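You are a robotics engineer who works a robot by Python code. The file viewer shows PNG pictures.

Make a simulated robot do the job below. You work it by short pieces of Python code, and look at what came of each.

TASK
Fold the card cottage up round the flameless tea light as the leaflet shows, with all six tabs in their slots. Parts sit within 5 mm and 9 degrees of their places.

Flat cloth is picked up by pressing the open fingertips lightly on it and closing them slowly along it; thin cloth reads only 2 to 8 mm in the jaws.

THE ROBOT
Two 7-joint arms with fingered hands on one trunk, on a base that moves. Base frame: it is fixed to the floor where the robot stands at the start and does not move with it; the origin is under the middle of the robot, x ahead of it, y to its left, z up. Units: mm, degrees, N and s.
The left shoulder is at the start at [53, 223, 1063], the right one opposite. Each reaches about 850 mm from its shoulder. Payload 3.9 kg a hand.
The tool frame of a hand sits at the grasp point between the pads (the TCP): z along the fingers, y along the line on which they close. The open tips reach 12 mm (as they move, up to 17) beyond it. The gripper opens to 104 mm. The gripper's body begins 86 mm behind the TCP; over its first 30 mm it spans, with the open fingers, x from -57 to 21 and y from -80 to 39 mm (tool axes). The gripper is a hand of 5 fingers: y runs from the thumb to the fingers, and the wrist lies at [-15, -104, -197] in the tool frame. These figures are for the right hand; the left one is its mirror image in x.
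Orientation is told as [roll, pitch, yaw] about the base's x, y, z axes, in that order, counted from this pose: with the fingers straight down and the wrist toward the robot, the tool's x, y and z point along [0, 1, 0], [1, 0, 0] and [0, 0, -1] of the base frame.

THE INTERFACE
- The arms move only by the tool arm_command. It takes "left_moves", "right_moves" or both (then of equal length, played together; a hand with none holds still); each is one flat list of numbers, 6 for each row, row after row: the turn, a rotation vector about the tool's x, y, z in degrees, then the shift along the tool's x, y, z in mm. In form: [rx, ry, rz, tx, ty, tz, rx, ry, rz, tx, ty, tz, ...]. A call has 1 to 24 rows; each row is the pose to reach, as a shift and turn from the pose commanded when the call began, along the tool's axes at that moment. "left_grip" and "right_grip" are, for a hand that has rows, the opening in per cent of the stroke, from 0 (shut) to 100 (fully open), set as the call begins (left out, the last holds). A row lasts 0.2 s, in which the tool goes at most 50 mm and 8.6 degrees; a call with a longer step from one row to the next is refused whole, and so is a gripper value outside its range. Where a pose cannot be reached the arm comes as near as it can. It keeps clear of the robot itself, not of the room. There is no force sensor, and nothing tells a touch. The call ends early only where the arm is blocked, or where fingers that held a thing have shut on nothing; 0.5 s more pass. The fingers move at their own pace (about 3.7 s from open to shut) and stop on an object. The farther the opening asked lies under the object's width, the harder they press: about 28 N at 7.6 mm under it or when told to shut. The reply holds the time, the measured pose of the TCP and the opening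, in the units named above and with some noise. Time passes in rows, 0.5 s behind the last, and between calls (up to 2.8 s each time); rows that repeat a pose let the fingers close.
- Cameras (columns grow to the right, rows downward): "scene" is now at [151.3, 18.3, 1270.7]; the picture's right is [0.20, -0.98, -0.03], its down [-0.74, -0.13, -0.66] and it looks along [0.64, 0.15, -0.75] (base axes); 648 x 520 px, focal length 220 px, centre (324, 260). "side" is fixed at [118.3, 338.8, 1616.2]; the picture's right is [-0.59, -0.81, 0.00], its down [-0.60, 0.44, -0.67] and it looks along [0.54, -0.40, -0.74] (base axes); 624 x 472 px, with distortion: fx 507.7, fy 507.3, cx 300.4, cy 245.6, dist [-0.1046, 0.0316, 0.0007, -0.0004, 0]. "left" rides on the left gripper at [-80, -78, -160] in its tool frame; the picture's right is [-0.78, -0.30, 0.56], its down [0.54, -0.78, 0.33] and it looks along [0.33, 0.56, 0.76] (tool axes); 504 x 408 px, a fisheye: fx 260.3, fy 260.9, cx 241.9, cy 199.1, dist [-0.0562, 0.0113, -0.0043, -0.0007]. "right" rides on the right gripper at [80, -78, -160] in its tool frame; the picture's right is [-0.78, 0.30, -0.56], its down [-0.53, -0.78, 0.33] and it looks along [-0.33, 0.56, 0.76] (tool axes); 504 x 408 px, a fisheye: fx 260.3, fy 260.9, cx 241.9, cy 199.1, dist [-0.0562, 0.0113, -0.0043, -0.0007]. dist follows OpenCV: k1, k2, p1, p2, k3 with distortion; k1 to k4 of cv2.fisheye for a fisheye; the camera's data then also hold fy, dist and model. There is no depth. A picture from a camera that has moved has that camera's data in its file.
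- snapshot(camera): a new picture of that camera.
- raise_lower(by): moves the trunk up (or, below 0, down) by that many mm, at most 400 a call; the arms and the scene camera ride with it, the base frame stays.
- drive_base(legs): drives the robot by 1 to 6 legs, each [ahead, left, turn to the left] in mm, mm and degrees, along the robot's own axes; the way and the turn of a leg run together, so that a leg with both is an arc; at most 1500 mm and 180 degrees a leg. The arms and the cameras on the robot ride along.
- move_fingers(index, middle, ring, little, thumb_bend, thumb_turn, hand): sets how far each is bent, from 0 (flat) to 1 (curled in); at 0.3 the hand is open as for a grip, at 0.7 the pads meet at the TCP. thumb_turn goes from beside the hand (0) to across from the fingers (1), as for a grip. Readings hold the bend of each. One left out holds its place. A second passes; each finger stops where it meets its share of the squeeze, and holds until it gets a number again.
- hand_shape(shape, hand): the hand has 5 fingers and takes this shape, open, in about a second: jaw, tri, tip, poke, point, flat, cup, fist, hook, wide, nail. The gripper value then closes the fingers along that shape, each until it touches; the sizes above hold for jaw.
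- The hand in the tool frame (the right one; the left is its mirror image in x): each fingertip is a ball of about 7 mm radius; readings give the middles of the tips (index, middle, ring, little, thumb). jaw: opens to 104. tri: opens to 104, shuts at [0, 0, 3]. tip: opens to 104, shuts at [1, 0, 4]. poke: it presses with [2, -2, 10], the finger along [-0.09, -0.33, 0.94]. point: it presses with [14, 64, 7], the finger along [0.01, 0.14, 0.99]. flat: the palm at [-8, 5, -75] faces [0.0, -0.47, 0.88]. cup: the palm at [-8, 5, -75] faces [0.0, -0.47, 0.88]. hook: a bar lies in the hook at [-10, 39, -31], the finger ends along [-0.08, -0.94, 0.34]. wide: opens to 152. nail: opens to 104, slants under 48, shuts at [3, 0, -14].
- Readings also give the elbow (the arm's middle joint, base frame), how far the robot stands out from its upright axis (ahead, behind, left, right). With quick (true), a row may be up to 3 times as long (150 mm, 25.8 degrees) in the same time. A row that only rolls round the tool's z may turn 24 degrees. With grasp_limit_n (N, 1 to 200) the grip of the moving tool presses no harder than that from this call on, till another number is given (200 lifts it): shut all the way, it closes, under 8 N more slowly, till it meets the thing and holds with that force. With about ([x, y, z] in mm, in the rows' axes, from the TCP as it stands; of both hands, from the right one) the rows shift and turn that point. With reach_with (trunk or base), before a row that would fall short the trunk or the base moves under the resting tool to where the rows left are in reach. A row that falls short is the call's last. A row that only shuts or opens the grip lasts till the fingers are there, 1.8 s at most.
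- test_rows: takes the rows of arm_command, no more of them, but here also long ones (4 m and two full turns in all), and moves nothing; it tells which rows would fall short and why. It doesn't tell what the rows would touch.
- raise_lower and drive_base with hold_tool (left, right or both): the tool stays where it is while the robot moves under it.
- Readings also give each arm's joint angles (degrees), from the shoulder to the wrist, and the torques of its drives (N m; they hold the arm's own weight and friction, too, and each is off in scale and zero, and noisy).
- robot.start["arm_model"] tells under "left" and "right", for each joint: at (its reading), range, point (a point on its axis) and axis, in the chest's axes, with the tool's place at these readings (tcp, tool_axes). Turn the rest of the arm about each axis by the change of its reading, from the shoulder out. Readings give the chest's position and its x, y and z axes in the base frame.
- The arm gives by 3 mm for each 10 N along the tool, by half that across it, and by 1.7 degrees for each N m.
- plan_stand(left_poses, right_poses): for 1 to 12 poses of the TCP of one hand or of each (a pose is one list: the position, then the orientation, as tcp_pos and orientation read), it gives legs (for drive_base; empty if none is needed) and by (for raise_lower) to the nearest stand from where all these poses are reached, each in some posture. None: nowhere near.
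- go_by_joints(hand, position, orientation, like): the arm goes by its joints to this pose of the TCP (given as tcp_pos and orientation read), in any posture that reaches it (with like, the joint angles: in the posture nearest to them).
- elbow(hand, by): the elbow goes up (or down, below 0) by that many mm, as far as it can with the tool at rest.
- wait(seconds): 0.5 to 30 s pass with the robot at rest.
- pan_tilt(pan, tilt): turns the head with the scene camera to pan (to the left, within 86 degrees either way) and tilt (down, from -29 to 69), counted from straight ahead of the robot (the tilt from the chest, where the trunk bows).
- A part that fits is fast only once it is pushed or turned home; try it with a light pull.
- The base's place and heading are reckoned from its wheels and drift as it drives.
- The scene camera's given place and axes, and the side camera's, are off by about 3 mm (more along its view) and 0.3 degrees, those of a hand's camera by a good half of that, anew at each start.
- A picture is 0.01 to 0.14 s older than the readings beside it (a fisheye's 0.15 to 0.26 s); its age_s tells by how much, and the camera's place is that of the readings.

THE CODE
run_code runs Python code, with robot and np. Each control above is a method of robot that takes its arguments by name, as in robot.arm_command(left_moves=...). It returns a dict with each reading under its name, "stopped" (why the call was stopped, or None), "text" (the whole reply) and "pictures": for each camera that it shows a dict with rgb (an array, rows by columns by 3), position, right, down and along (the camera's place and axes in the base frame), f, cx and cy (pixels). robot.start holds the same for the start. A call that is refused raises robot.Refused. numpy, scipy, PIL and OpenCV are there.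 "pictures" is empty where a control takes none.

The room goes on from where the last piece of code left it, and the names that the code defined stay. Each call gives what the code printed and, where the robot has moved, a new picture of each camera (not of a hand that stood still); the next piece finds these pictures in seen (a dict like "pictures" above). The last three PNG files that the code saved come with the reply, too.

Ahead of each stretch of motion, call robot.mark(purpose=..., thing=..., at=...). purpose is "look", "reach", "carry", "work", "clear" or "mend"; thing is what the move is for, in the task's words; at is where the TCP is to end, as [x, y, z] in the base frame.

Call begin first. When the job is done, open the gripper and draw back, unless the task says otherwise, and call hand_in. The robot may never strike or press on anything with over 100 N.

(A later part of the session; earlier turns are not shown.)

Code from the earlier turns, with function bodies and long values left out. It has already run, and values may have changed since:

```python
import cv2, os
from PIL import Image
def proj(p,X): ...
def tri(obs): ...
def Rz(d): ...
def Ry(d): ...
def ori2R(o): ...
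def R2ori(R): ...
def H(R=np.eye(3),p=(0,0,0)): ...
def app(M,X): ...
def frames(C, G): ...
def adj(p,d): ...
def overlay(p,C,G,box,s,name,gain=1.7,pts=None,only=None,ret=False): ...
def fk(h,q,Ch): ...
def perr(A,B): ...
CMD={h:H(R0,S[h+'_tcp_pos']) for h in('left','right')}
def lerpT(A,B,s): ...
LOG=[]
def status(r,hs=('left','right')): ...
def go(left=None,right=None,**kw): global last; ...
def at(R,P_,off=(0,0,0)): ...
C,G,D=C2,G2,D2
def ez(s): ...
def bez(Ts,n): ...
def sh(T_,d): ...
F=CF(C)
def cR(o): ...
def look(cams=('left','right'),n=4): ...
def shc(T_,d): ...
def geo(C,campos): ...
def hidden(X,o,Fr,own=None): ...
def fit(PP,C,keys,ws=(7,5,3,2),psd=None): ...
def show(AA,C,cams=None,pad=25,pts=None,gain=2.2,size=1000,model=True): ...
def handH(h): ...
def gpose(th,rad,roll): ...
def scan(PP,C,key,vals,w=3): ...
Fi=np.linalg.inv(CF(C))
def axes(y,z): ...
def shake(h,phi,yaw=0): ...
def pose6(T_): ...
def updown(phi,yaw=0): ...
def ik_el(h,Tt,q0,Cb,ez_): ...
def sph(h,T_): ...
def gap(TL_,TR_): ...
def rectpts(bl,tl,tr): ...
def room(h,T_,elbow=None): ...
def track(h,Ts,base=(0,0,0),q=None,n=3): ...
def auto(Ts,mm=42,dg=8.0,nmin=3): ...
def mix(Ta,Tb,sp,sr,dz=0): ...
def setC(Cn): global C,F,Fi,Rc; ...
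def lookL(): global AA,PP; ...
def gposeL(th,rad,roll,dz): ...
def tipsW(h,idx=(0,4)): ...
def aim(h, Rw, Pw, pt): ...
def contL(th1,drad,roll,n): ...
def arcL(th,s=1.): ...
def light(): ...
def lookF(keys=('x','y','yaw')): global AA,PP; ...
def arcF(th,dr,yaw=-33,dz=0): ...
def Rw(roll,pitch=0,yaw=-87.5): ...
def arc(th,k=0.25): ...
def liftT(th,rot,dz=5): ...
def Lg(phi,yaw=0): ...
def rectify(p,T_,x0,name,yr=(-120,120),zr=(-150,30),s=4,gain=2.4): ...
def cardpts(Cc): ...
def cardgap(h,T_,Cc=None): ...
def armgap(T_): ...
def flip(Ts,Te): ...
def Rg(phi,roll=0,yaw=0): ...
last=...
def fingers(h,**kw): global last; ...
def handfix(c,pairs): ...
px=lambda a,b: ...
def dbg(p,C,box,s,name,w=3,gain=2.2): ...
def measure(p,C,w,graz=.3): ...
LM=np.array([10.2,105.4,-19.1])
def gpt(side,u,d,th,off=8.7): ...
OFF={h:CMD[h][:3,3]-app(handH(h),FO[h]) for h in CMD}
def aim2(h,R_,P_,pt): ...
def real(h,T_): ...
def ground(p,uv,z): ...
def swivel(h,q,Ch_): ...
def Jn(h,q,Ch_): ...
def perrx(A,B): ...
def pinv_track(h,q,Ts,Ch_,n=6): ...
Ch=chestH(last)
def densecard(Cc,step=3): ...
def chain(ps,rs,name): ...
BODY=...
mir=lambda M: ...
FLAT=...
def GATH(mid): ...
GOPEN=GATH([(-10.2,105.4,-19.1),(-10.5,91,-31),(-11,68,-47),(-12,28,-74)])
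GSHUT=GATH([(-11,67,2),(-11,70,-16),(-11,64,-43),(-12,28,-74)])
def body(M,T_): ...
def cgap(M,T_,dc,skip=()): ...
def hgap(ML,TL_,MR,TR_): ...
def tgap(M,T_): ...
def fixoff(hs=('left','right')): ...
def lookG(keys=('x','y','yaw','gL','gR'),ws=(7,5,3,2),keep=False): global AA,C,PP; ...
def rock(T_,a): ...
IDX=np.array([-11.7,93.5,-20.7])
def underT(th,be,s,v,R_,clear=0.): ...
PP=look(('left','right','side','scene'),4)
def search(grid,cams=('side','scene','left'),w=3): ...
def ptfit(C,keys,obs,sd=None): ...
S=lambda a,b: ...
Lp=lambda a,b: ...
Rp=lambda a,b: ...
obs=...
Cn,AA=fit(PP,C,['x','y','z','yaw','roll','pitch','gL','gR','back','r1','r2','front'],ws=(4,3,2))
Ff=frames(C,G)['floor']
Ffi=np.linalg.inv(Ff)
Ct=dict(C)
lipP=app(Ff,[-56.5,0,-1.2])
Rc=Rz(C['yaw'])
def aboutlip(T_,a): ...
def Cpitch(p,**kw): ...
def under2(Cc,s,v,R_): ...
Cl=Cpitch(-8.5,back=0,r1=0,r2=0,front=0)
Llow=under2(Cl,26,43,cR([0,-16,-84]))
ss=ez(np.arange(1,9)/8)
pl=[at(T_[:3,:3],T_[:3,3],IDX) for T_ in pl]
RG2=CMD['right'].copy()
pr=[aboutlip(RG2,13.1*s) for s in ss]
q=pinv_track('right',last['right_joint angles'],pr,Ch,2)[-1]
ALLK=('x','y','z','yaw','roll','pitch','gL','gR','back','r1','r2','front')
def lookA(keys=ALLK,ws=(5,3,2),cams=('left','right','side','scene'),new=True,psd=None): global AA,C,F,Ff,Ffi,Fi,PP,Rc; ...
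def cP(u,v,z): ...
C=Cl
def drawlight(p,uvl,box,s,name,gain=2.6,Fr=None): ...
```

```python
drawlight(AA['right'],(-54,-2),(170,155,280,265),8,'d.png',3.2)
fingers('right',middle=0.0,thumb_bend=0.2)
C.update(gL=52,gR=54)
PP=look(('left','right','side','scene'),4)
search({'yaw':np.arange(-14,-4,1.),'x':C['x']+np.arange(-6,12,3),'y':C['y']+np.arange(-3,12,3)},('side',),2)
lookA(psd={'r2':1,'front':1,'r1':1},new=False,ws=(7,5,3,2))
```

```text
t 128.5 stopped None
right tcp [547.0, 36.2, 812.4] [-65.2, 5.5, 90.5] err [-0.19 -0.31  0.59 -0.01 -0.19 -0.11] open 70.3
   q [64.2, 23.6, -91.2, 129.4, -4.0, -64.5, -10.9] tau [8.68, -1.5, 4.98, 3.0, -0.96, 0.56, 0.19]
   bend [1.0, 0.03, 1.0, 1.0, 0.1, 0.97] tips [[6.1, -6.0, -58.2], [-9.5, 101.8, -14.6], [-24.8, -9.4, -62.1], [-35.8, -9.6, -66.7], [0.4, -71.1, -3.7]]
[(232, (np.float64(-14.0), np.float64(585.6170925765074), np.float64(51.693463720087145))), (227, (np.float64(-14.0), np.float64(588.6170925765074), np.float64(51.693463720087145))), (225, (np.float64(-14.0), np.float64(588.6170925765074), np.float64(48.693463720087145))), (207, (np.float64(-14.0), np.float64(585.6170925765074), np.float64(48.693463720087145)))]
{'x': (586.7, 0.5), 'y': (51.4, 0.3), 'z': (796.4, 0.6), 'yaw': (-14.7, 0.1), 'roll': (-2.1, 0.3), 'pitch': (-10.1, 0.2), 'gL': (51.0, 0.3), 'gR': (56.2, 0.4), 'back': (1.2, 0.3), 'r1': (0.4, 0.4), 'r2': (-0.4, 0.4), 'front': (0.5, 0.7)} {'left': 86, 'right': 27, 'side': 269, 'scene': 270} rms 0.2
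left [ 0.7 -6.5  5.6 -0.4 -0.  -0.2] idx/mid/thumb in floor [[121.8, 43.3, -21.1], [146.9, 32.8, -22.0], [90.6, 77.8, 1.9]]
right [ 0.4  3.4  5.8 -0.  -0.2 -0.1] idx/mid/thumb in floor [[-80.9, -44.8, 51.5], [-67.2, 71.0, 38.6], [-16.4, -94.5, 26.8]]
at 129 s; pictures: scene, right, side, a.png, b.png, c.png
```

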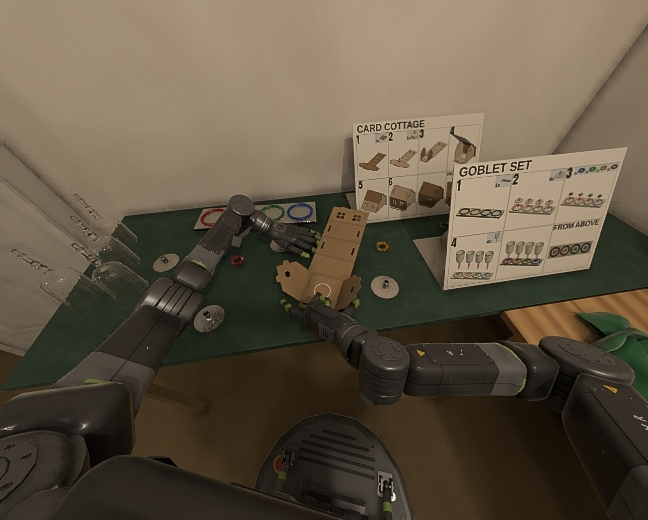

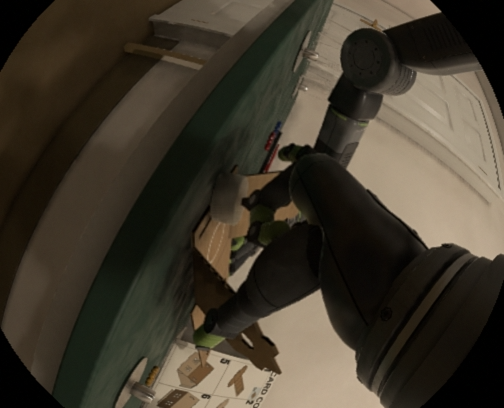

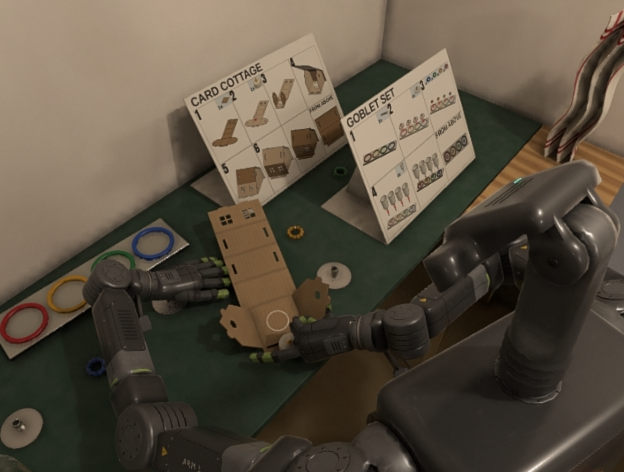

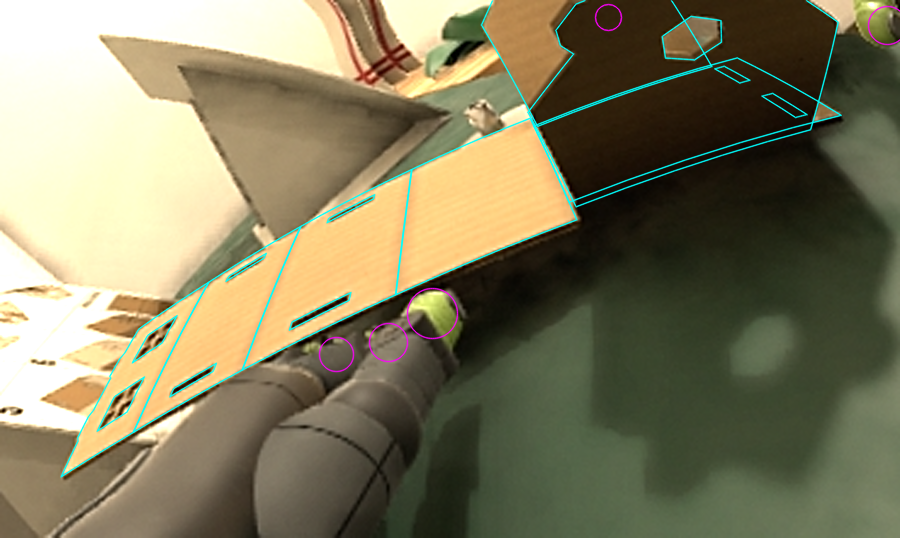

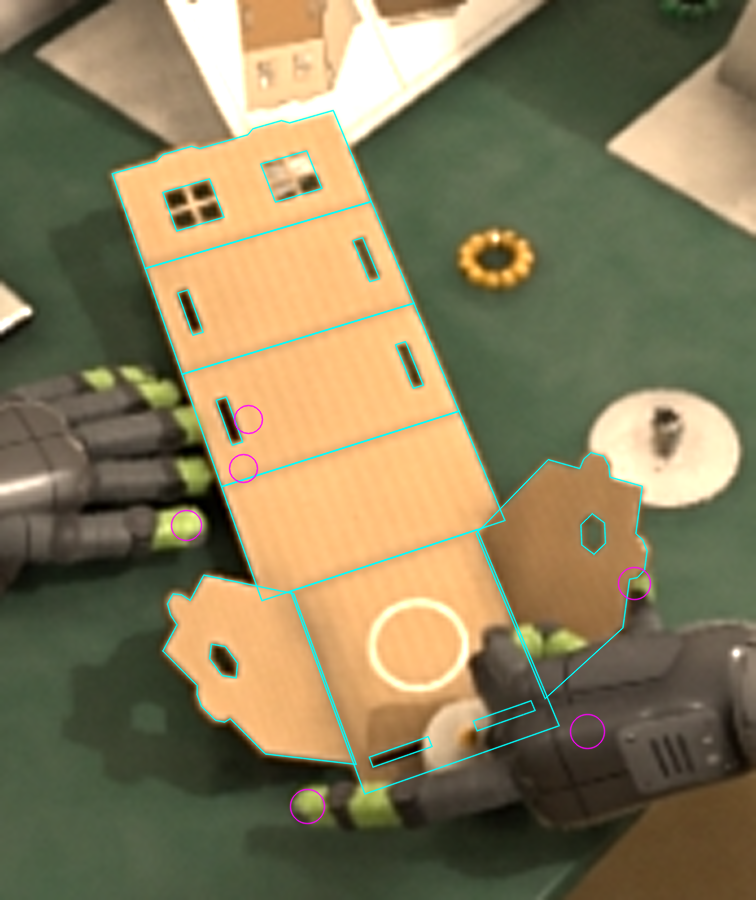

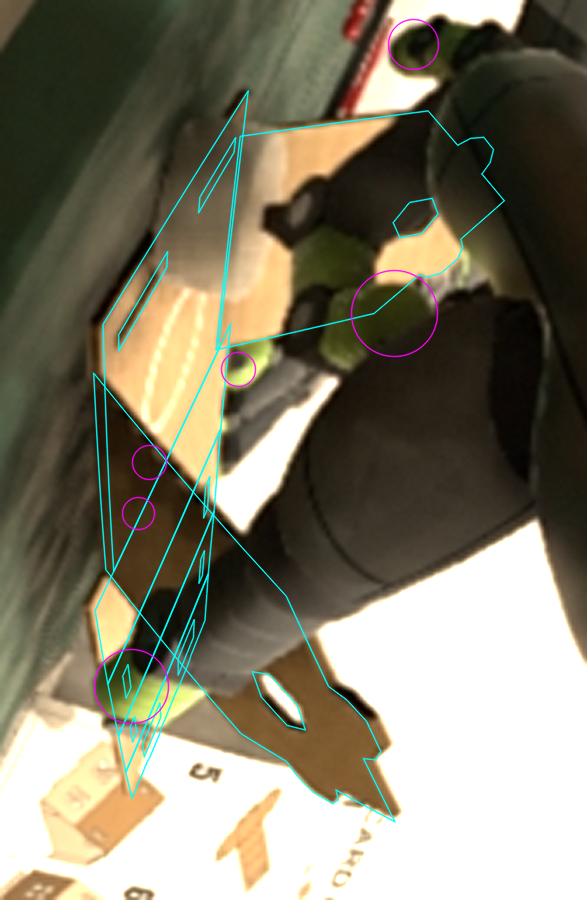

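```python
fixoff(); print(OFF)
L0=CMD['left'].copy(); m0=app(L0,LM); Rl=lambda pt,yw:ori2R([0,pt,yw])
Lw=[at(Rl(p_,y_),m0+Rc@np.array(d,float),LM) for p_,y_,d in [(-16,-94.6,(-1,3,0)),(-15,-94,(-4,11,-1)),(-11,-93,(-7,19,-2)),(-4,-92,(-9,26,-2.5)),(2,-92,(-10,33,-2.5)),(4,-92,(-11,41,-2.5)),(4,-92,(-12,50,-2.5)),(3,-92,(-14,61,-2)),(1,-92,(-20,74,2)),(-2,-92,(-31,88,10)),(-5,-92,(-46,100,18)),(-7,-92,(-60,107,23)),(-8,-92,(-70,110,25)),(-8,-92,(-74,111,26))]]
print([tgap(FLAT,real('left',T_))[::2] for T_ in Lw])
Rq=Rz(-4)@updown(45)@Rz(-11)
print(Rq@np.array([-11,52,1.]))
Rpg=aim2('right',Rq,cP(-72,-10,42),[-5,0,3]); R0=CMD['right'].copy()
pr=[R0]*5+bez([R0,shc(R0,[-4,-20,16]),shc(mix(R0,Rpg,0,.4),[-58,-24,26]),Rpg],9)
GW=BODY+chain([(-10.2,105.4,-19.1),(-10.5,91,-31),(-11,68,-47),(-12,28,-74)],[7.5,8.5,9.5,11],'mid')+chain([(0,-71,-4),(-1,-62,-19),(-5,-48,-46),(-10,-28,-80)],[7.5,8.5,10,15],'thumb')+[m for m in GOPEN if m[2][:3] in('idx','rin','lit')]
dc=densecard(dict(C,pitch=0,roll=0,z=785.57,gR=51,back=0,r1=0,r2=0)); fl=np.array([cP(-57,-10,z) for z in(20,25,30)])
for T_ in pr[4:]:
    a,ra,nm=body(GW,real('right',T_)); print(cgap(GW,real('right',T_),dc),'flame',int((np.linalg.norm(a[:,None]-fl[None],axis=2)-ra[:,None]-3).min()))
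q=pinv_track('right',last['right_joint angles'],pr[4:],Ch,2)
for x in q[2::3]: print(x.round(),fk('right',x,Ch)[1][3].round())
```

```text
{'left': array([ 3.65,  2.86, -6.89]), 'right': array([ 2.02, -0.67, -3.38])}
[(4, 12), (3, 13), (3, 18), (3, 31), (3, 41), (3, 41), (3, 38), (4, 33), (8, 26), (16, 22), (24, 17), (29, 18), (31, 24), (32, 27)]
[18.31 49.91 -0.09]
(-6.5, 'thumb1', 'gR') flame -2
(-2.3, 'thumb0', 'gR') flame 0
(4.0, 'thumb0', 'gR') flame 7
(10.4, 'thumb0', 'gR') flame 18
(18.7, 'thumb0', 'gR') flame 29
(26.5, 'thumb0', 'gR') flame 38
(28.9, 'thumb0', 'gR') flame 42
(28.1, 'thumb0', 'gR') flame 42
(26.2, 'thumb0', 'gR') flame 39
(25.3, 'thumb0', 'gR') flame 38
[ 65.  24. -91. 132.  -2. -67. -11.] [ 391. -366.  892.]
[ 65.  18. -87. 135.   6. -82.  -8.] [ 405. -332.  886.]
[ 64.   9. -82. 128.  16. -91.  -4.] [ 419. -282.  882.]
at 129 s; pictures: none, as the robot has not moved
```

```python
Rq=Rz(3)@updown(45)@Rz(-11); Rpg=aim2('right',Rq,cP(-72,-10,42),[-5,0,3]); R1=shc(R0,[0,-6,1])
pr=[R0,R0]+[lerpT(R0,R1,s) for s in(.15,.35,.55,.8,1)]+bez([R1,shc(R0,[-4,-24,18]),shc(mix(R0,Rpg,0,.4),[-58,-26,26]),Rpg],9)
robot.mark(purpose="mend",thing="flameless tea light",at=[float(x) for x in cP(-57,-10,10)])
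r=go(left=Lw,right=pr,grasp_limit_n=6)
C.update(pitch=0,roll=0,z=785.57,gL=50,gR=50,back=0,r1=0,r2=0,front=0)
PP=look(('left','right','side','scene'),4)
lp=cP(-55.5,0,0); best=[]
for yw in np.arange(-18,2,1.):
    for dx in(-9,-6,-3,0,3):
        for dy in(-6,-3,0,3,6):
            o=lp+[dx,dy,0]+Rz(yw)@np.array([56.5,0,0]); C2=dict(C,x=o[0],y=o[1],yaw=yw); best.append((int(measure(adj(PP['side'],D['side']),C2,2)[2].sum()),len(best),C2))
C=max(best)[2]
lookA(('x','y','yaw','gL','gR'),new=False)
```

```text
t 132.2 stopped None
Traceback (most recent call last):
  File "code6", line 65, in go
    status(r)
    ~~~~~~^^^
  File "code6", line 54, in status
    print(h,'tcp',r[h+'_tcp_pos'],r[h+'_orientation'],'err',perr(meas(h,r),CMD[h]),'open',r[h+'_opening'])
                                                                 ~~~~^^^^^
  File "code6", line 23, in meas
    r=r or last; return H(ori2R(r[h+'_orientation']),r[h+'_tcp_pos'])
                          ~~~~~^^^^^^^^^^^^^^^^^^^^^
  File "code5", line 4, in ori2R
    def ori2R(o): return Rot.from_euler('xyz',o,degrees=True).as_matrix()@R0
                         ~~~~~~~~~~~~~~~~~~~~~~~~~~~~~~~~~~~~~~~~~~~~~~~~^~~
ValueError: matmul: Input operand 1 has a mismatch in its core dimension 0, with gufunc signature (n?,k),(k,m?)->(n?,m?) (size 4 is different from 3)
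at 132 s; pictures: scene, right, left, side
```

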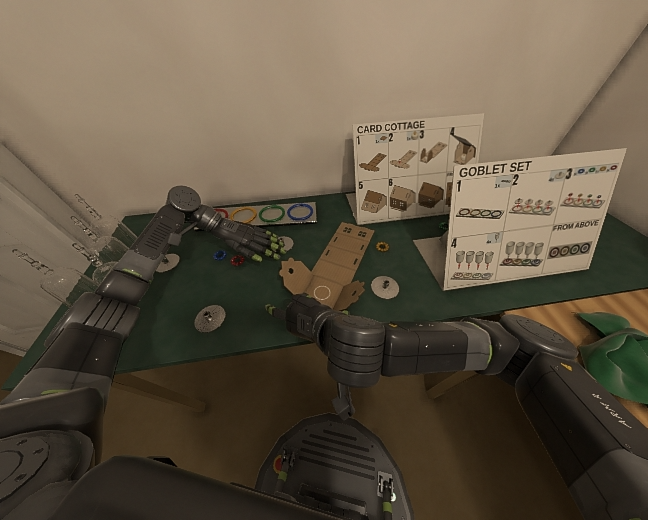

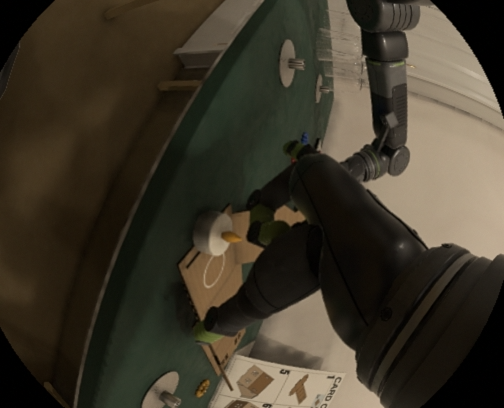

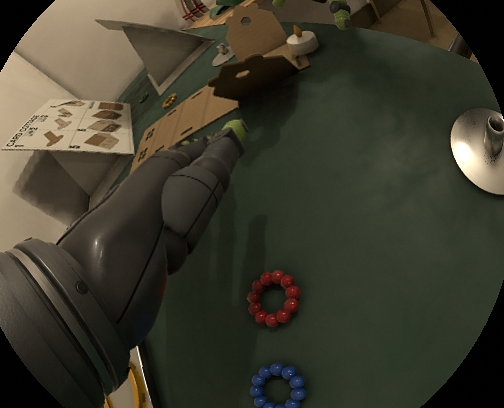

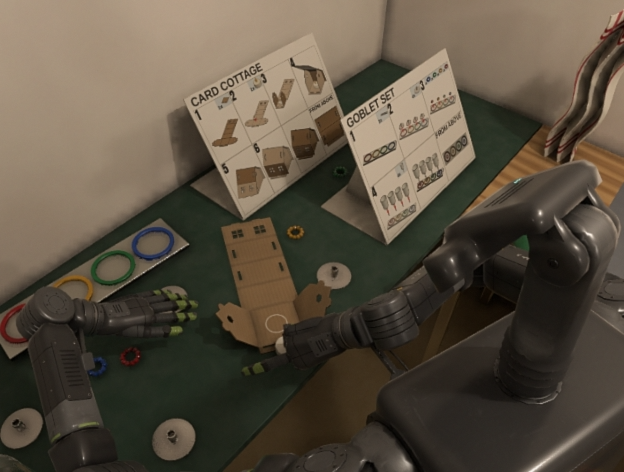

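```python
R0=np.array([[0,1,0],[1,0,0],[0,0,-1.]])
import types
used={}
def names(co):
    s=set(co.co_names)
    for c in co.co_consts:
        if isinstance(c,types.CodeType): s|=names(c)
    return s
for n_,f in list(globals().items()):
    if isinstance(f,types.FunctionType) and f.__globals__ is globals():
        for g_ in names(f.__code__):
            if g_ in globals() and not callable(globals()[g_]) and not isinstance(globals()[g_],types.ModuleType): used.setdefault(g_,[]).append(n_)
print({k:v[:3] for k,v in used.items()})
status(last)
C.update(pitch=0,roll=0,z=785.57,gL=50,gR=50,back=0,r1=0,r2=0,front=0,yaw=-23,x=585,y=50)
PP=look(('left','right','side','scene'),4)
C=ptfit(C,['x','y','yaw'],[('side','floor',[0,0,1.2],np.array([276,323.5])),('side','front',[58.6,57.5,1.2],np.array([220,226])),('side','front',[58.6,-57.5,1.2],np.array([271,217.5]))])
lookA(('x','y','yaw','gL','gR','back'),new=False)
```

```text
{'robot': ['snap', 'go', 'shape'], 'T': ['proj', 'R2ori', 'app'], 'c_': ['ray', 'measure_flat', 'overlay'], 'P0': ['L', 'SD', 'SC'], 'R0': ['ori2R', 'R2ori'], 'G0': ['samples_flat'], 'PRI': ['bundle'], 'r_': ['bundle', 'perr', 'ik'], 'x': ['bundle', 'ik', 'disc_fit'], 'AM': ['fk', 'ik'], 'last': ['meas', 'go', 'shape'], 'CMD': ['rows', 'steps', 'status'], 'LOG': ['go', 'fingers'], 'CAMT': ['tcp_of', 'closeups', 'handH'], 'Rc': ['cR', 'Rg', 'shc'], 'F': ['cP', 'setC', 'f'], 'G': ['closeups', 'gpose', 'geo'], 'C': ['closeups', 'setC', 'lookL'], 'PP': ['closeups', 'lookL', 'lookF'], 'AA': ['closeups', 'handH', 'lookL'], 'PT': ['gpose'], 'c0': ['gpose', 'gposeL', 'arcL'], 'offR': ['gpose'], 'PK': ['build_samples', 'geo', 'hidden'], 'SMP': ['geo', 'measure', 'scan'], 'MASKS': ['hidden', 'densecard'], 'D': ['fit', 'scan', 'handfix'], 'SIG': ['fit', 'handfix'],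 'TLpre': ['flip'], 'Ch': ['flip'], 'SPH': ['sph'], 'OBS': ['room', 'tgap'], 'Fi': ['setC', 'lookL', 'contL'], 'FO': ['lookL', 'tipsW', 'aim'], 'RL0': ['gposeL'], 'FL': ['gposeL'], 'PTL': ['gposeL', 'contL', 'arcL'], 'offL': ['gposeL'], 'rad': ['arcL'], 'off': ['arcL'], 'T_': ['arcL'], 'A': ['arcF'], 'PN': ['arcF'], 'pm': ['liftT'], 'T0': ['liftT'], 'pL': ['armgap'], 'OFF': ['aim2', 'real', 'fixoff'], 'BODY': ['GATH'], 'IDX': ['underT', 'under2'], 'FLAT': ['underT', 'under2'], 'lipP': ['aboutlip', 'Cpitch'], 'Ct': ['Cpitch'], 'Ff': ['lookA', 'drawlight'], 'Ffi': ['lookA']}
t 132.2 stopped None
left tcp [691.2, 272.2, 786.4] [-0.2, -8.2, -92.1] err [-1.41 -3.66  2.81 -0.19  0.21 -0.13] open 0.1
   q [54.5, 47.6, -27.9, 69.8, 98.6, -93.4, -76.2] tau [15.45, 7.45, 4.89, 3.71, 1.02, 0.17, -0.06]
   bend [0.02, 0.0, 0.01, 0.0, 0.7, 0.0] tips [[-10.5, 93.1, -19.7], [10.3, 106.1, -19.5], [31.1, 96.7, -24.0], [54.8, 75.2, -36.8], [-40.3, 56.4, -46.7]]
right tcp [513.1, 59.0, 824.9] [-44.4, 7.5, 86.0] err [ 2.24 -0.58  2.05  0.26  0.05 -0.12] open 68.8
   q [66.8, 11.8, -81.3, 128.5, 21.9, -84.1, -7.1] tau [8.61, -2.76, 4.81, 2.19, -0.79, 0.74, 0.21]
   bend [1.0, 0.0, 1.0, 1.0, 0.24, 0.96] tips [[6.1, -6.0, -58.2], [-9.8, 105.6, -19.9], [-24.8, -9.4, -62.1], [-35.8, -9.6, -66.7], [1.2, -67.5, -1.9]]
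{'x': np.float64(588.3), 'y': np.float64(54.0), 'yaw': np.float64(-20.4)} [-0.2 -0.2  1.1  0.8 -0.8 -0.4]
{'x': (588.5, 0.3), 'y': (53.5, 0.2), 'yaw': (-20.2, 0.0), 'gL': (49.5, 0.2), 'gR': (51.3, 0.2), 'back': (0.1, 0.1)} {'left': 186, 'right': 40, 'side': 265, 'scene': 264} rms 0.2
left [-0.  -6.2  6.1 -0.2  0.2 -0.3] idx/mid/thumb in floor [[35.4, 152.0, 38.6], [59.1, 146.1, 40.2], [-5.3, 181.1, 60.2]]
right [ 3.1  3.4  5.9  0.1  0.  -0.3] idx/mid/thumb in floor [[-118.7, -33.7, 79.6], [-112.0, 81.1, 48.6], [-59.3, -85.1, 51.4]]
at 132 s; pictures: a.png, b.png, c.png
```

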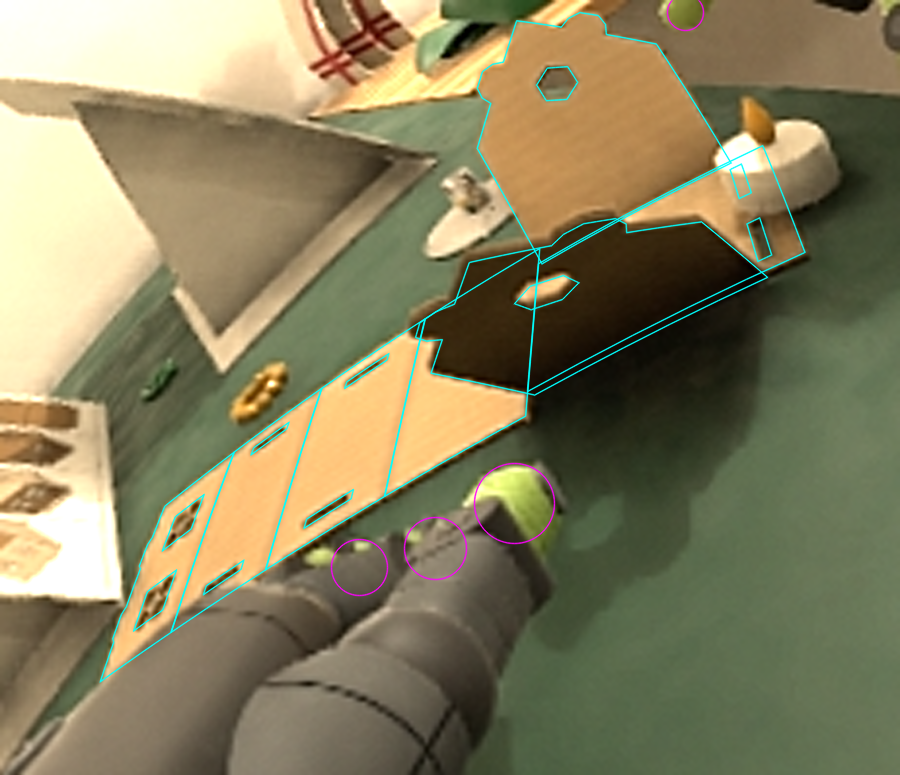

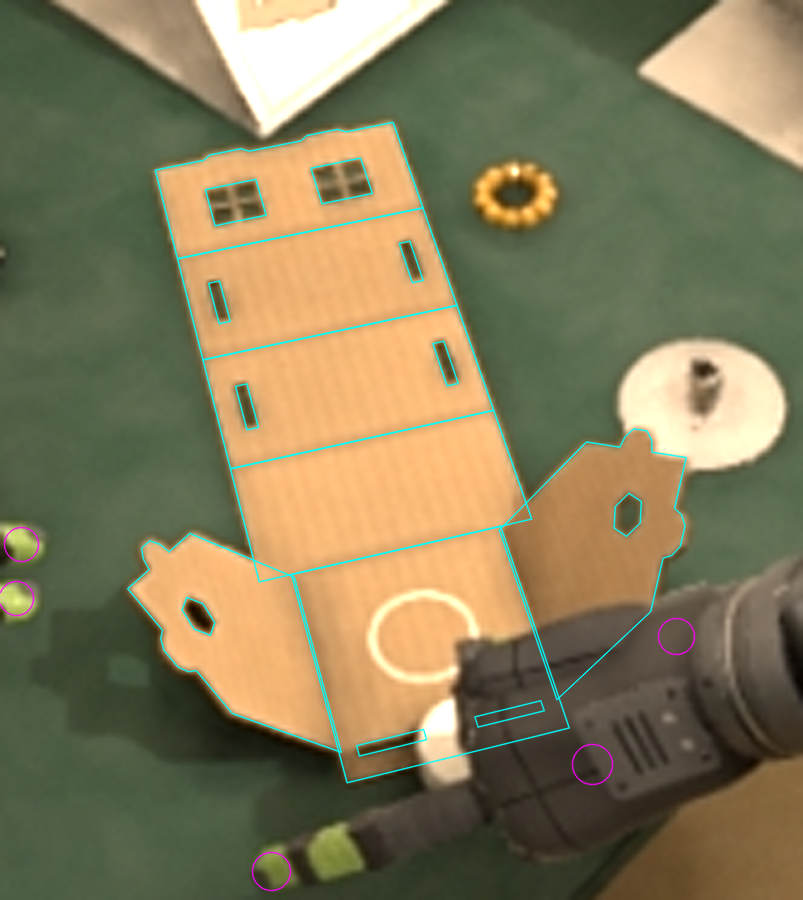

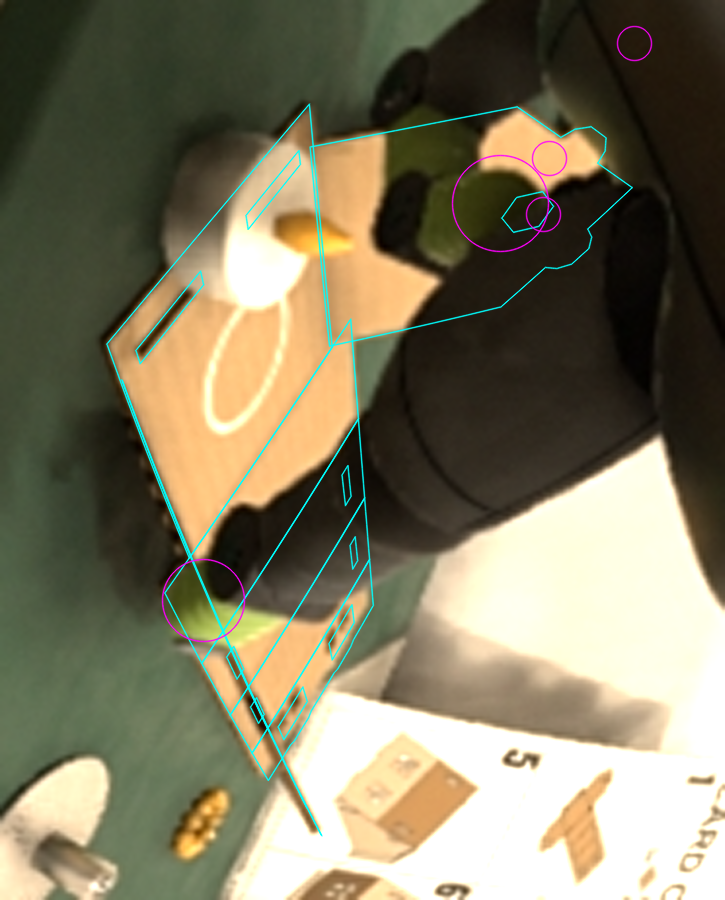

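```python
u=proj(AA['left'],cP(-55,-3,12)); bl=(int(u[0])-30,int(u[1])-30,int(u[0])+30,int(u[1])+30)
u=proj(AA['right'],cP(-55,-3,12)); br=(int(u[0])-40,int(u[1])-40,int(u[0])+40,int(u[1])+40); print(bl,br)
drawlight(AA['left'],(-55,-3),bl,12,'a.png',2.6); drawlight(AA['right'],(-55,-3),br,9,'b.png',2.6)
```

```text
(267, 12, 327, 72) (175, 197, 255, 277)
at 132 s; pictures: a.png, b.png
```

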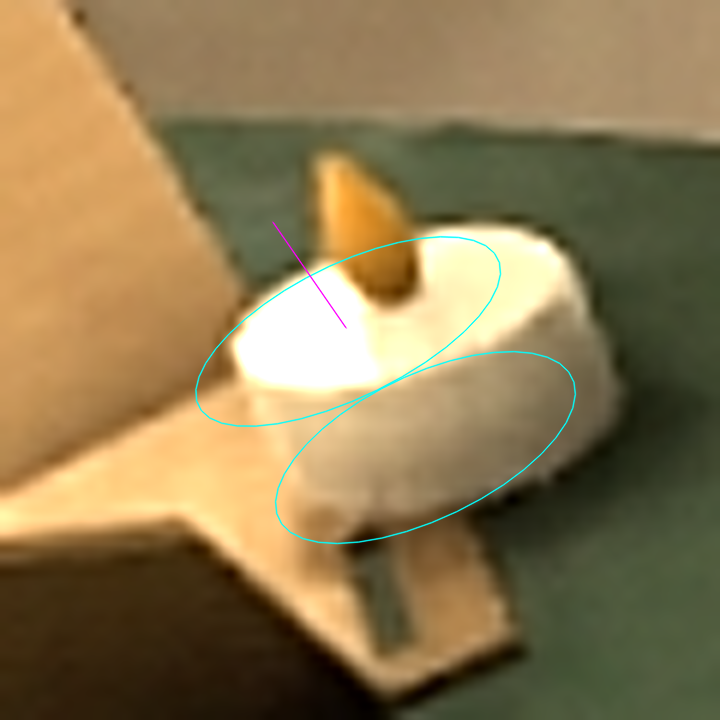

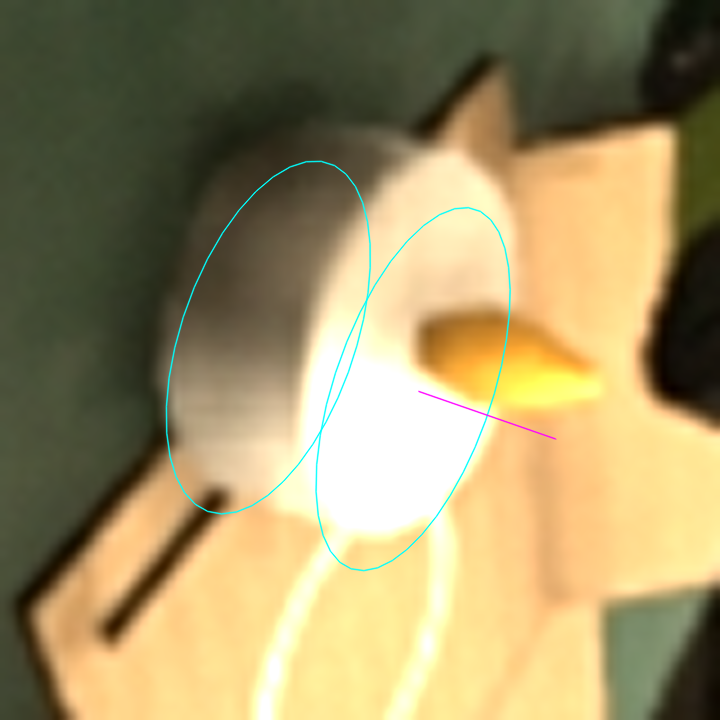

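```python
top,e=tri([(AA['left'],np.array([402,308])/12+[267,12]-.46),(AA['right'],np.array([408,343])/9+[175,197]-.44)]); tip,e2=tri([(AA['left'],np.array([328,152])/12+[267,12]-.46),(AA['right'],np.array([603,388])/9+[175,197]-.44)])
print(app(Fi,top),e,app(Fi,tip),e2)
ax=(tip-top)/np.linalg.norm(tip-top); LC=top-ax*7.0; print(ax,app(Fi,LC))
fixoff(); print(OFF)
def pinchR(phi,yaw):
    # thumb tip and middle tip level, their line along v turned by yaw, the hand pitched by phi
    return Rc@Rz(yaw)@updown(phi)@Rz(-11.5)
def PINCH(y): return BODY+chain([(-11,y,4),(-11,y+11,-10),(-11,28+(y+11-28)*.5+17,-33),(-12,28,-74)],[7.5,8.5,9.5,11],'mid')+chain([(0,-y,3),(-1,-y-6,-11),(-5,-28-(y-24)*.55,-41),(-10,-28,-80)],[7.5,8.5,10,15],'thumb')+[m for m in GOPEN if m[2][:3] in('idx','rin','lit')]
PM=np.array([-5.5,0,3.5]); dc=densecard(C)
print(Rc.T@CMD['right'][:3,:3]@np.array([-11,52,1.]))
for phi in(45,50,55):
  for yw in(15,):
    R_=pinchR(phi,yw); print(phi,yw,Rc.T@R_@np.array([-11,52,1.]))
    for P_,y in((LC,40),(LC,26),(cP(0,0,11.5),26),(cP(0,0,11.5),33)):
        T_=at(R_,P_,PM); a,ra,nm=body(PINCH(y),T_); fl_=np.array([P_+[0,0,z] for z in(12,18,24)])
        print('  ',cgap(PINCH(y),T_,dc),cgap(PINCH(y),T_,dc,('mid0','thumb0')),tgap(PINCH(y),T_),'flame',int((np.linalg.norm(a[:,None]-fl_[None],axis=2)-ra[:,None]-4).min()))
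    q=pinv_track('right',last['right_joint angles'],[at(R_,LC,PM),at(R_,cP(0,0,11),PM)],Ch,4)
    for x_ in q: print('  ',x_.round(),fk('right',x_,Ch)[1][3].round())
```

```text
[-61.37  -2.86  17.43] [array([-0.1, -0. ]), array([-0.1, -0.2])] [-64.14  -2.61  37.98] [array([-0.3, -0.1]), array([-0.3, -0.4])]
[-0.12  0.06  0.99] [-60.44  -2.94  10.49]
{'left': array([ 4.49,  2.95, -7.85]), 'right': array([ 0.33, -0.98, -4.6 ])}
[-6.5  52.76 -0.09]
45 15 [ 5.78 52.84 -0.42]
   (-0.2, 'mid0', 'floor') (11.5, 'mid1', 'floor') (1, 'mid0', 170, 'thumb0') flame 2
   (1.6, 'mid0', 'floor') (12.2, 'mid1', 'floor') (3, 'mid0', 179, 'thumb0') flame 2
   (2.6, 'mid0', 'floor') (5.6, 'mid1', 'gL') (4, 'mid0', 139, 'thumb0') flame 2
   (1.7, 'mid0', 'floor') (1.8, 'mid1', 'gL') (3, 'mid0', 134, 'thumb0') flame 2
   [ 63.   4. -85. 120.  12. -92.   1.] [ 419. -256.  874.]
   [ 66.   8. -81. 113.  17. -82.  -3.] [ 424. -280.  889.]
50 15 [ 5.74 52.85 -0.5 ]
   (-0.0, 'mid0', 'floor') (12.0, 'mid1', 'floor') (2, 'mid0', 170, 'thumb0') flame 2
   (1.6, 'mid0', 'floor') (12.6, 'mid1', 'floor') (3, 'mid0', 179, 'thumb0') flame 2
   (2.6, 'mid0', 'floor') (7.3, 'mid1', 'gL') (4, 'mid0', 139, 'thumb0') flame 2
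   (1.7, 'mid0', 'floor') (2.6, 'mid1', 'gL') (4, 'mid0', 133, 'thumb0') flame 2
   [ 63.   5. -81. 119.  17. -90.   1.] [ 419. -261.  875.]
   [ 66.   9. -78. 112.  22. -81.  -4.] [ 424. -283.  889.]
55 15 [ 5.7  52.85 -0.58]
   (0.2, 'mid0', 'floor') (12.6, 'mid1', 'floor') (2, 'mid0', 170, 'thumb0') flame 1
   (1.6, 'mid0', 'floor') (13.0, 'mid1', 'floor') (3, 'mid0', 179, 'thumb0') flame 1
   (2.5, 'mid0', 'floor') (8.9, 'mid1', 'gL') (4, 'mid0', 138, 'thumb0') flame 1
   (1.8, 'mid0', 'floor') (3.2, 'mid1', 'gL') (4, 'mid0', 132, 'thumb0') flame 1
   [ 63.   6. -78. 119.  23. -88.   1.] [ 419. -266.  876.]
   [ 66.   9. -75. 111.  28. -80.  -5.] [ 424. -286.  890.]
at 132 s; pictures: none, as the robot has not moved
```

```python
Rp_=pinchR(40,25); Tg=aim2('right',Rp_,LC+[0,0,1.0],PM)
fingers('right',middle=0.44,thumb_bend=0.46)
print(last['right_fingertips'][1])
pr=bez([CMD['right'],sh(Tg,[-6,0,28]),sh(Tg,[-2,0,12]),Tg],7)
r=go(right=pr+pr[-1:])
PP=look(('left','right','side'),3); C,AA=fit(PP,C,['x','y','yaw'],ws=(5,3,2)); print(app(Fi,tipsW('right',(1,4))),app(Fi,LC))
overlay(AA['left'],None,G,(250,0,350,90),9,'a.png',2.4,pts=tipsW('right',(1,4))); overlay(AA['right'],C,G,(170,150,340,340),5,'b.png',2.4,pts=tipsW('right',(1,4)))
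```

```text
t 133.5 stopped None
right tcp [512.9, 58.8, 824.7] [-44.4, 7.5, 86.0] err [ 2.04 -0.78  1.85  0.26  0.05 -0.12] open 65.0
   q [66.8, 11.9, -81.3, 128.5, 21.8, -84.1, -7.1] tau [9.2, -2.65, 4.92, 2.3, -0.82, 0.59, 0.17]
   bend [1.0, 0.08, 1.0, 1.0, 0.35, 0.99] tips [[6.1, -6.0, -58.2], [-12.3, 93.2, -6.6], [-24.8, -9.4, -62.1], [-35.8, -9.6, -66.7], [-3.4, -58.9, 1.0]]
[-12.3, 93.2, -6.6]
t 135.6 stopped None
left tcp [691.3, 272.3, 786.3] [-0.3, -8.2, -92.1] err [-1.31 -3.56  2.71 -0.19  0.3  -0.14] open 0.1
   q [54.5, 47.6, -27.9, 69.7, 98.6, -93.4, -76.2] tau [15.73, 7.02, 5.14, 3.81, 1.01, 0.15, -0.06]
   bend [0.01, 0.0, 0.01, 0.0, 0.7, 0.0] tips [[-10.2, 92.6, -20.5], [10.3, 106.1, -19.5], [31.1, 96.7, -24.0], [54.8, 75.2, -36.8], [-40.3, 56.4, -46.7]]
right tcp [524.7, 70.9, 791.7] [-49.4, 8.6, 82.2] err [-0.2  -0.31  1.12  0.19  0.    0.09] open 54.5
   q [63.9, 9.2, -87.5, 123.1, 10.0, -83.2, -5.0] tau [8.33, -3.93, 4.61, 2.55, -0.89, 0.45, 0.19]
   bend [1.0, 0.16, 1.0, 1.0, 0.46, 1.0] tips [[6.1, -6.0, -58.2], [-11.6, 79.4, 3.9], [-24.8, -9.4, -62.1], [-35.8, -9.6, -66.7], [0.1, -39.2, 3.0]]
{'x': (588.5, 0.2), 'y': (53.6, 0.2), 'yaw': (-20.2, 0.0)} {'left': 186, 'right': 18, 'side': 275} rms 0.21
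[[-73.95  75.09   3.62]
 [-57.15 -42.52  13.14]] [-60.44  -2.94  10.49]
at 136 s; pictures: scene, right, side, a.png, b.png
```

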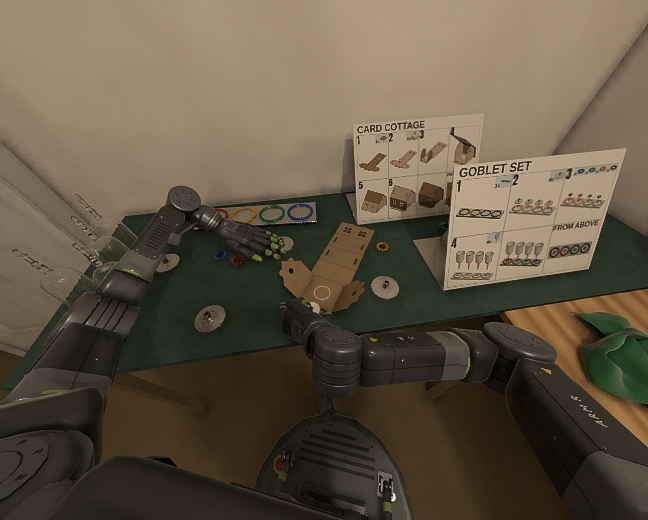

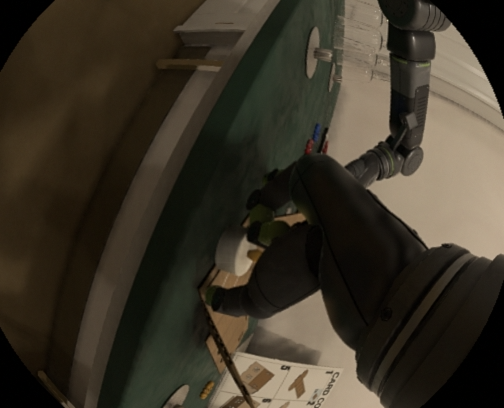

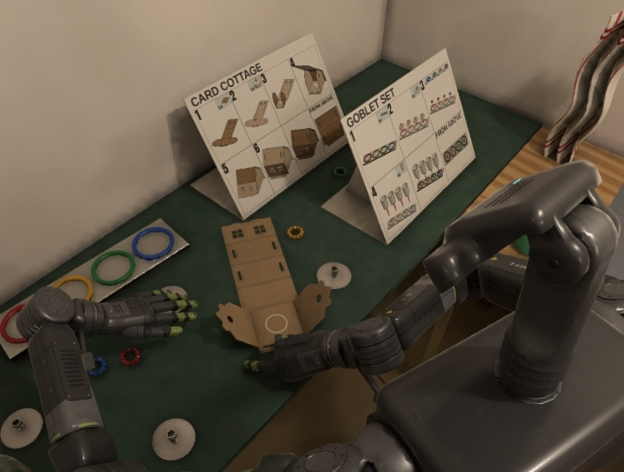

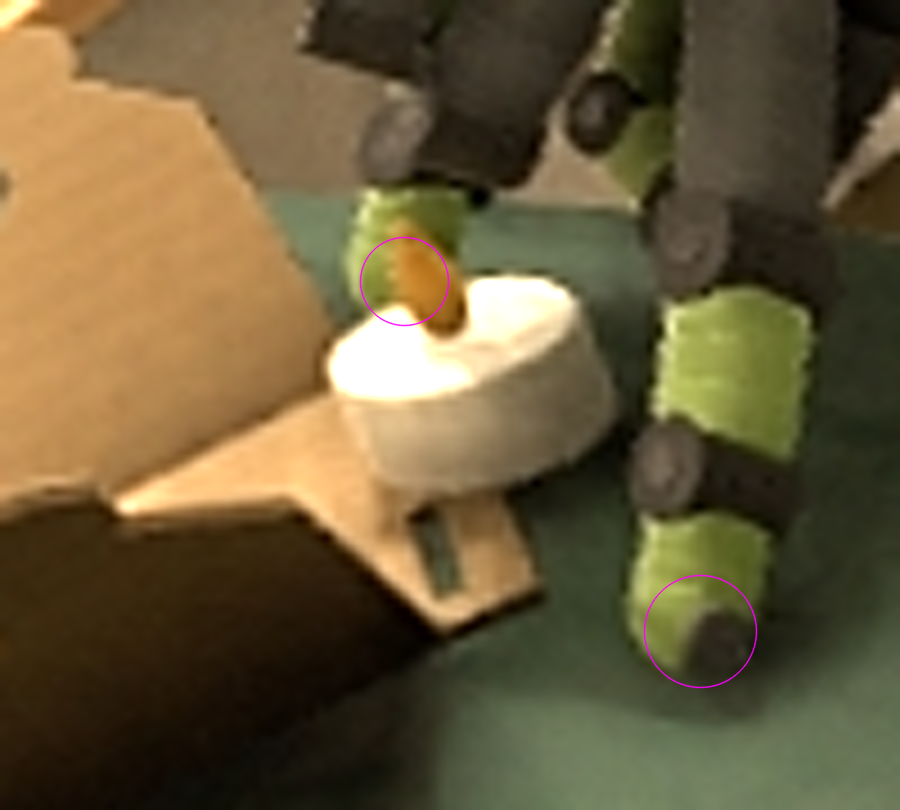

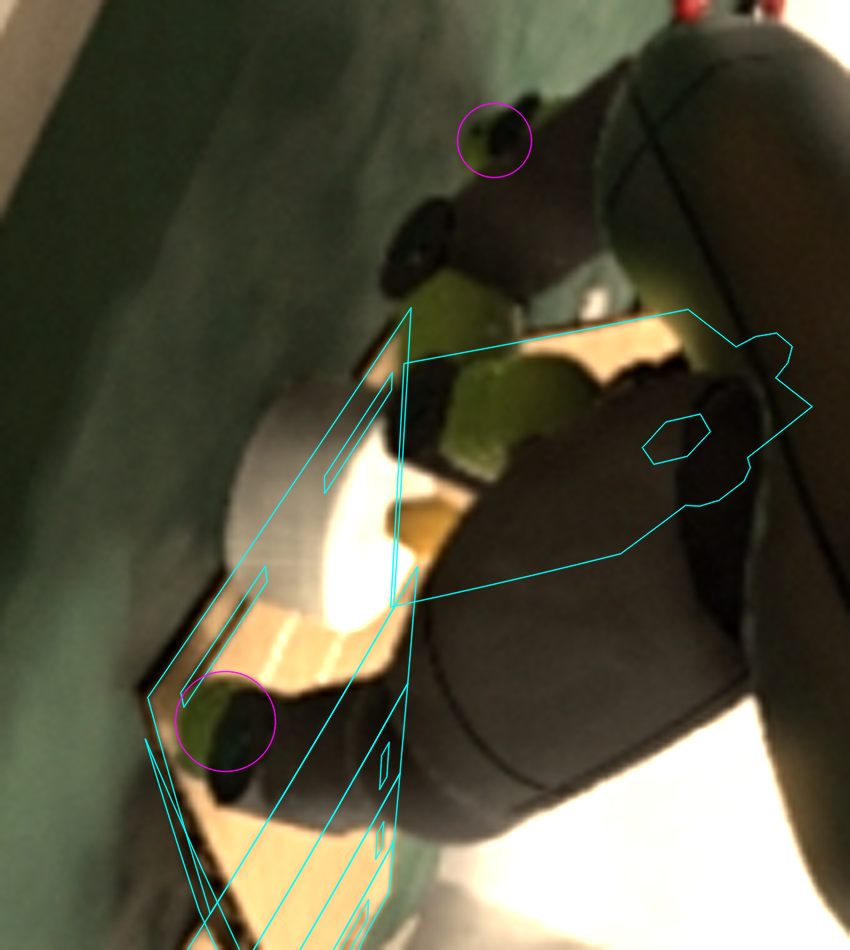

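```python
r=go(right=[sh(CMD['right'],[1,0,1.5])],grasp_limit_n=10)
fingers('right',middle=0.62,thumb_bend=0.62)
```

```text
t 136.1 stopped None
left tcp [691.3, 272.3, 786.3] [-0.2, -8.2, -92.1] err [-1.31 -3.56  2.71 -0.19  0.21 -0.13] open 0.1
   q [54.5, 47.6, -27.9, 69.8, 98.6, -93.4, -76.2] tau [15.65, 7.06, 4.98, 3.79, 1.03, 0.17, -0.04]
   bend [0.01, 0.0, 0.01, 0.0, 0.7, 0.0] tips [[-10.2, 92.6, -20.5], [10.3, 106.1, -19.5], [31.1, 96.7, -24.0], [54.8, 75.2, -36.8], [-40.3, 56.4, -46.7]]
right tcp [526.9, 70.8, 792.6] [-49.4, 8.6, 82.2] err [ 1.   -0.41  0.52  0.19  0.    0.09] open 54.5
   q [64.0, 9.3, -87.4, 123.1, 10.2, -83.2, -5.1] tau [9.21, -2.98, 5.03, 2.52, -0.82, 0.62, 0.12]
   bend [1.0, 0.17, 1.0, 1.0, 0.46, 1.0] tips [[6.1, -6.0, -58.2], [-11.9, 77.6, 5.1], [-24.8, -9.4, -62.1], [-35.8, -9.6, -66.7], [0.1, -39.2, 3.0]]
t 137.4 stopped None
right tcp [527.0, 71.9, 793.8] [-49.4, 8.5, 82.2] err [ 1.1   0.69  1.72  0.29 -0.01  0.09] open 47.6
   q [64.0, 9.2, -87.4, 123.0, 10.1, -83.1, -5.1] tau [8.0, -2.75, 4.45, 2.5, -0.63, 0.33, 0.2]
   bend [1.0, 0.27, 1.0, 1.0, 0.62, 1.0] tips [[6.1, -6.0, -58.2], [-13.0, 58.8, 12.2], [-24.8, -9.4, -62.1], [-35.8, -9.6, -66.7], [0.0, -19.2, 3.4]]
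at 137 s; pictures: scene, right, side
```

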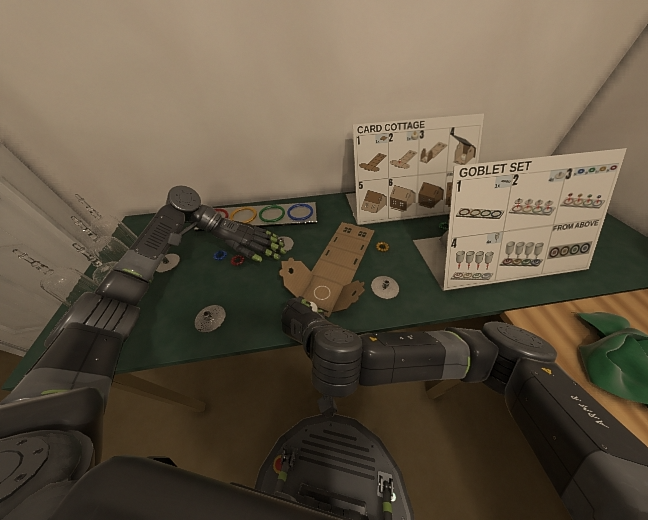

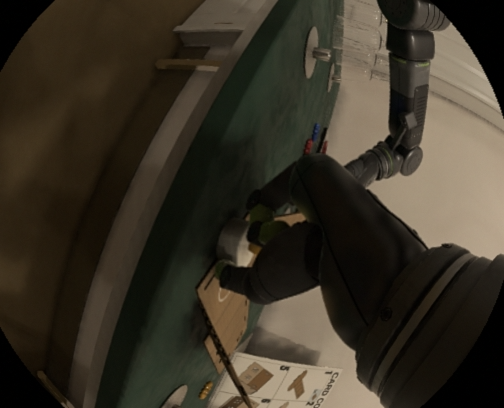

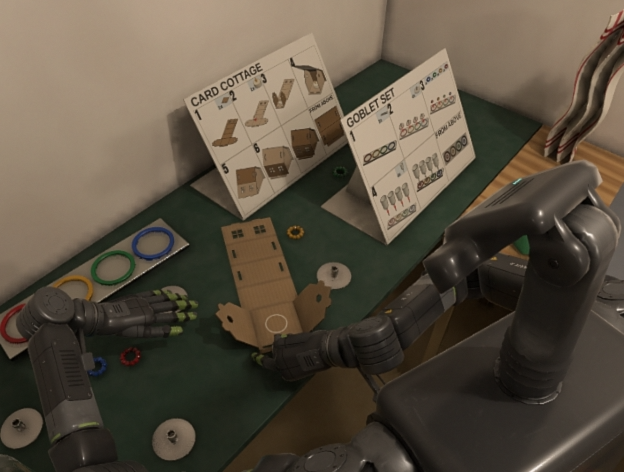

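```python
def lookP():
    global PP,AA,C
    PP=look(('left','right','side'),3); C,AA=fit(PP,C,['x','y','yaw'],ws=(5,3,2)); print(app(Fi,tipsW('right',(1,4))))
    overlay(AA['left'],None,G,(240,0,350,100),9,'a.png',2.4,pts=tipsW('right',(1,4))); overlay(AA['right'],C,G,(170,150,340,340),5,'b.png',2.4,pts=tipsW('right',(1,4)))
lookP()
```

```text
{'x': (588.5, 0.2), 'y': (53.7, 0.2), 'yaw': (-20.2, 0.0)} {'left': 181, 'right': 17, 'side': 274} rms 0.21
[[-62.05  57.48   3.65]
 [-60.43 -21.72  11.06]]
at 137 s; pictures: a.png, b.png
```

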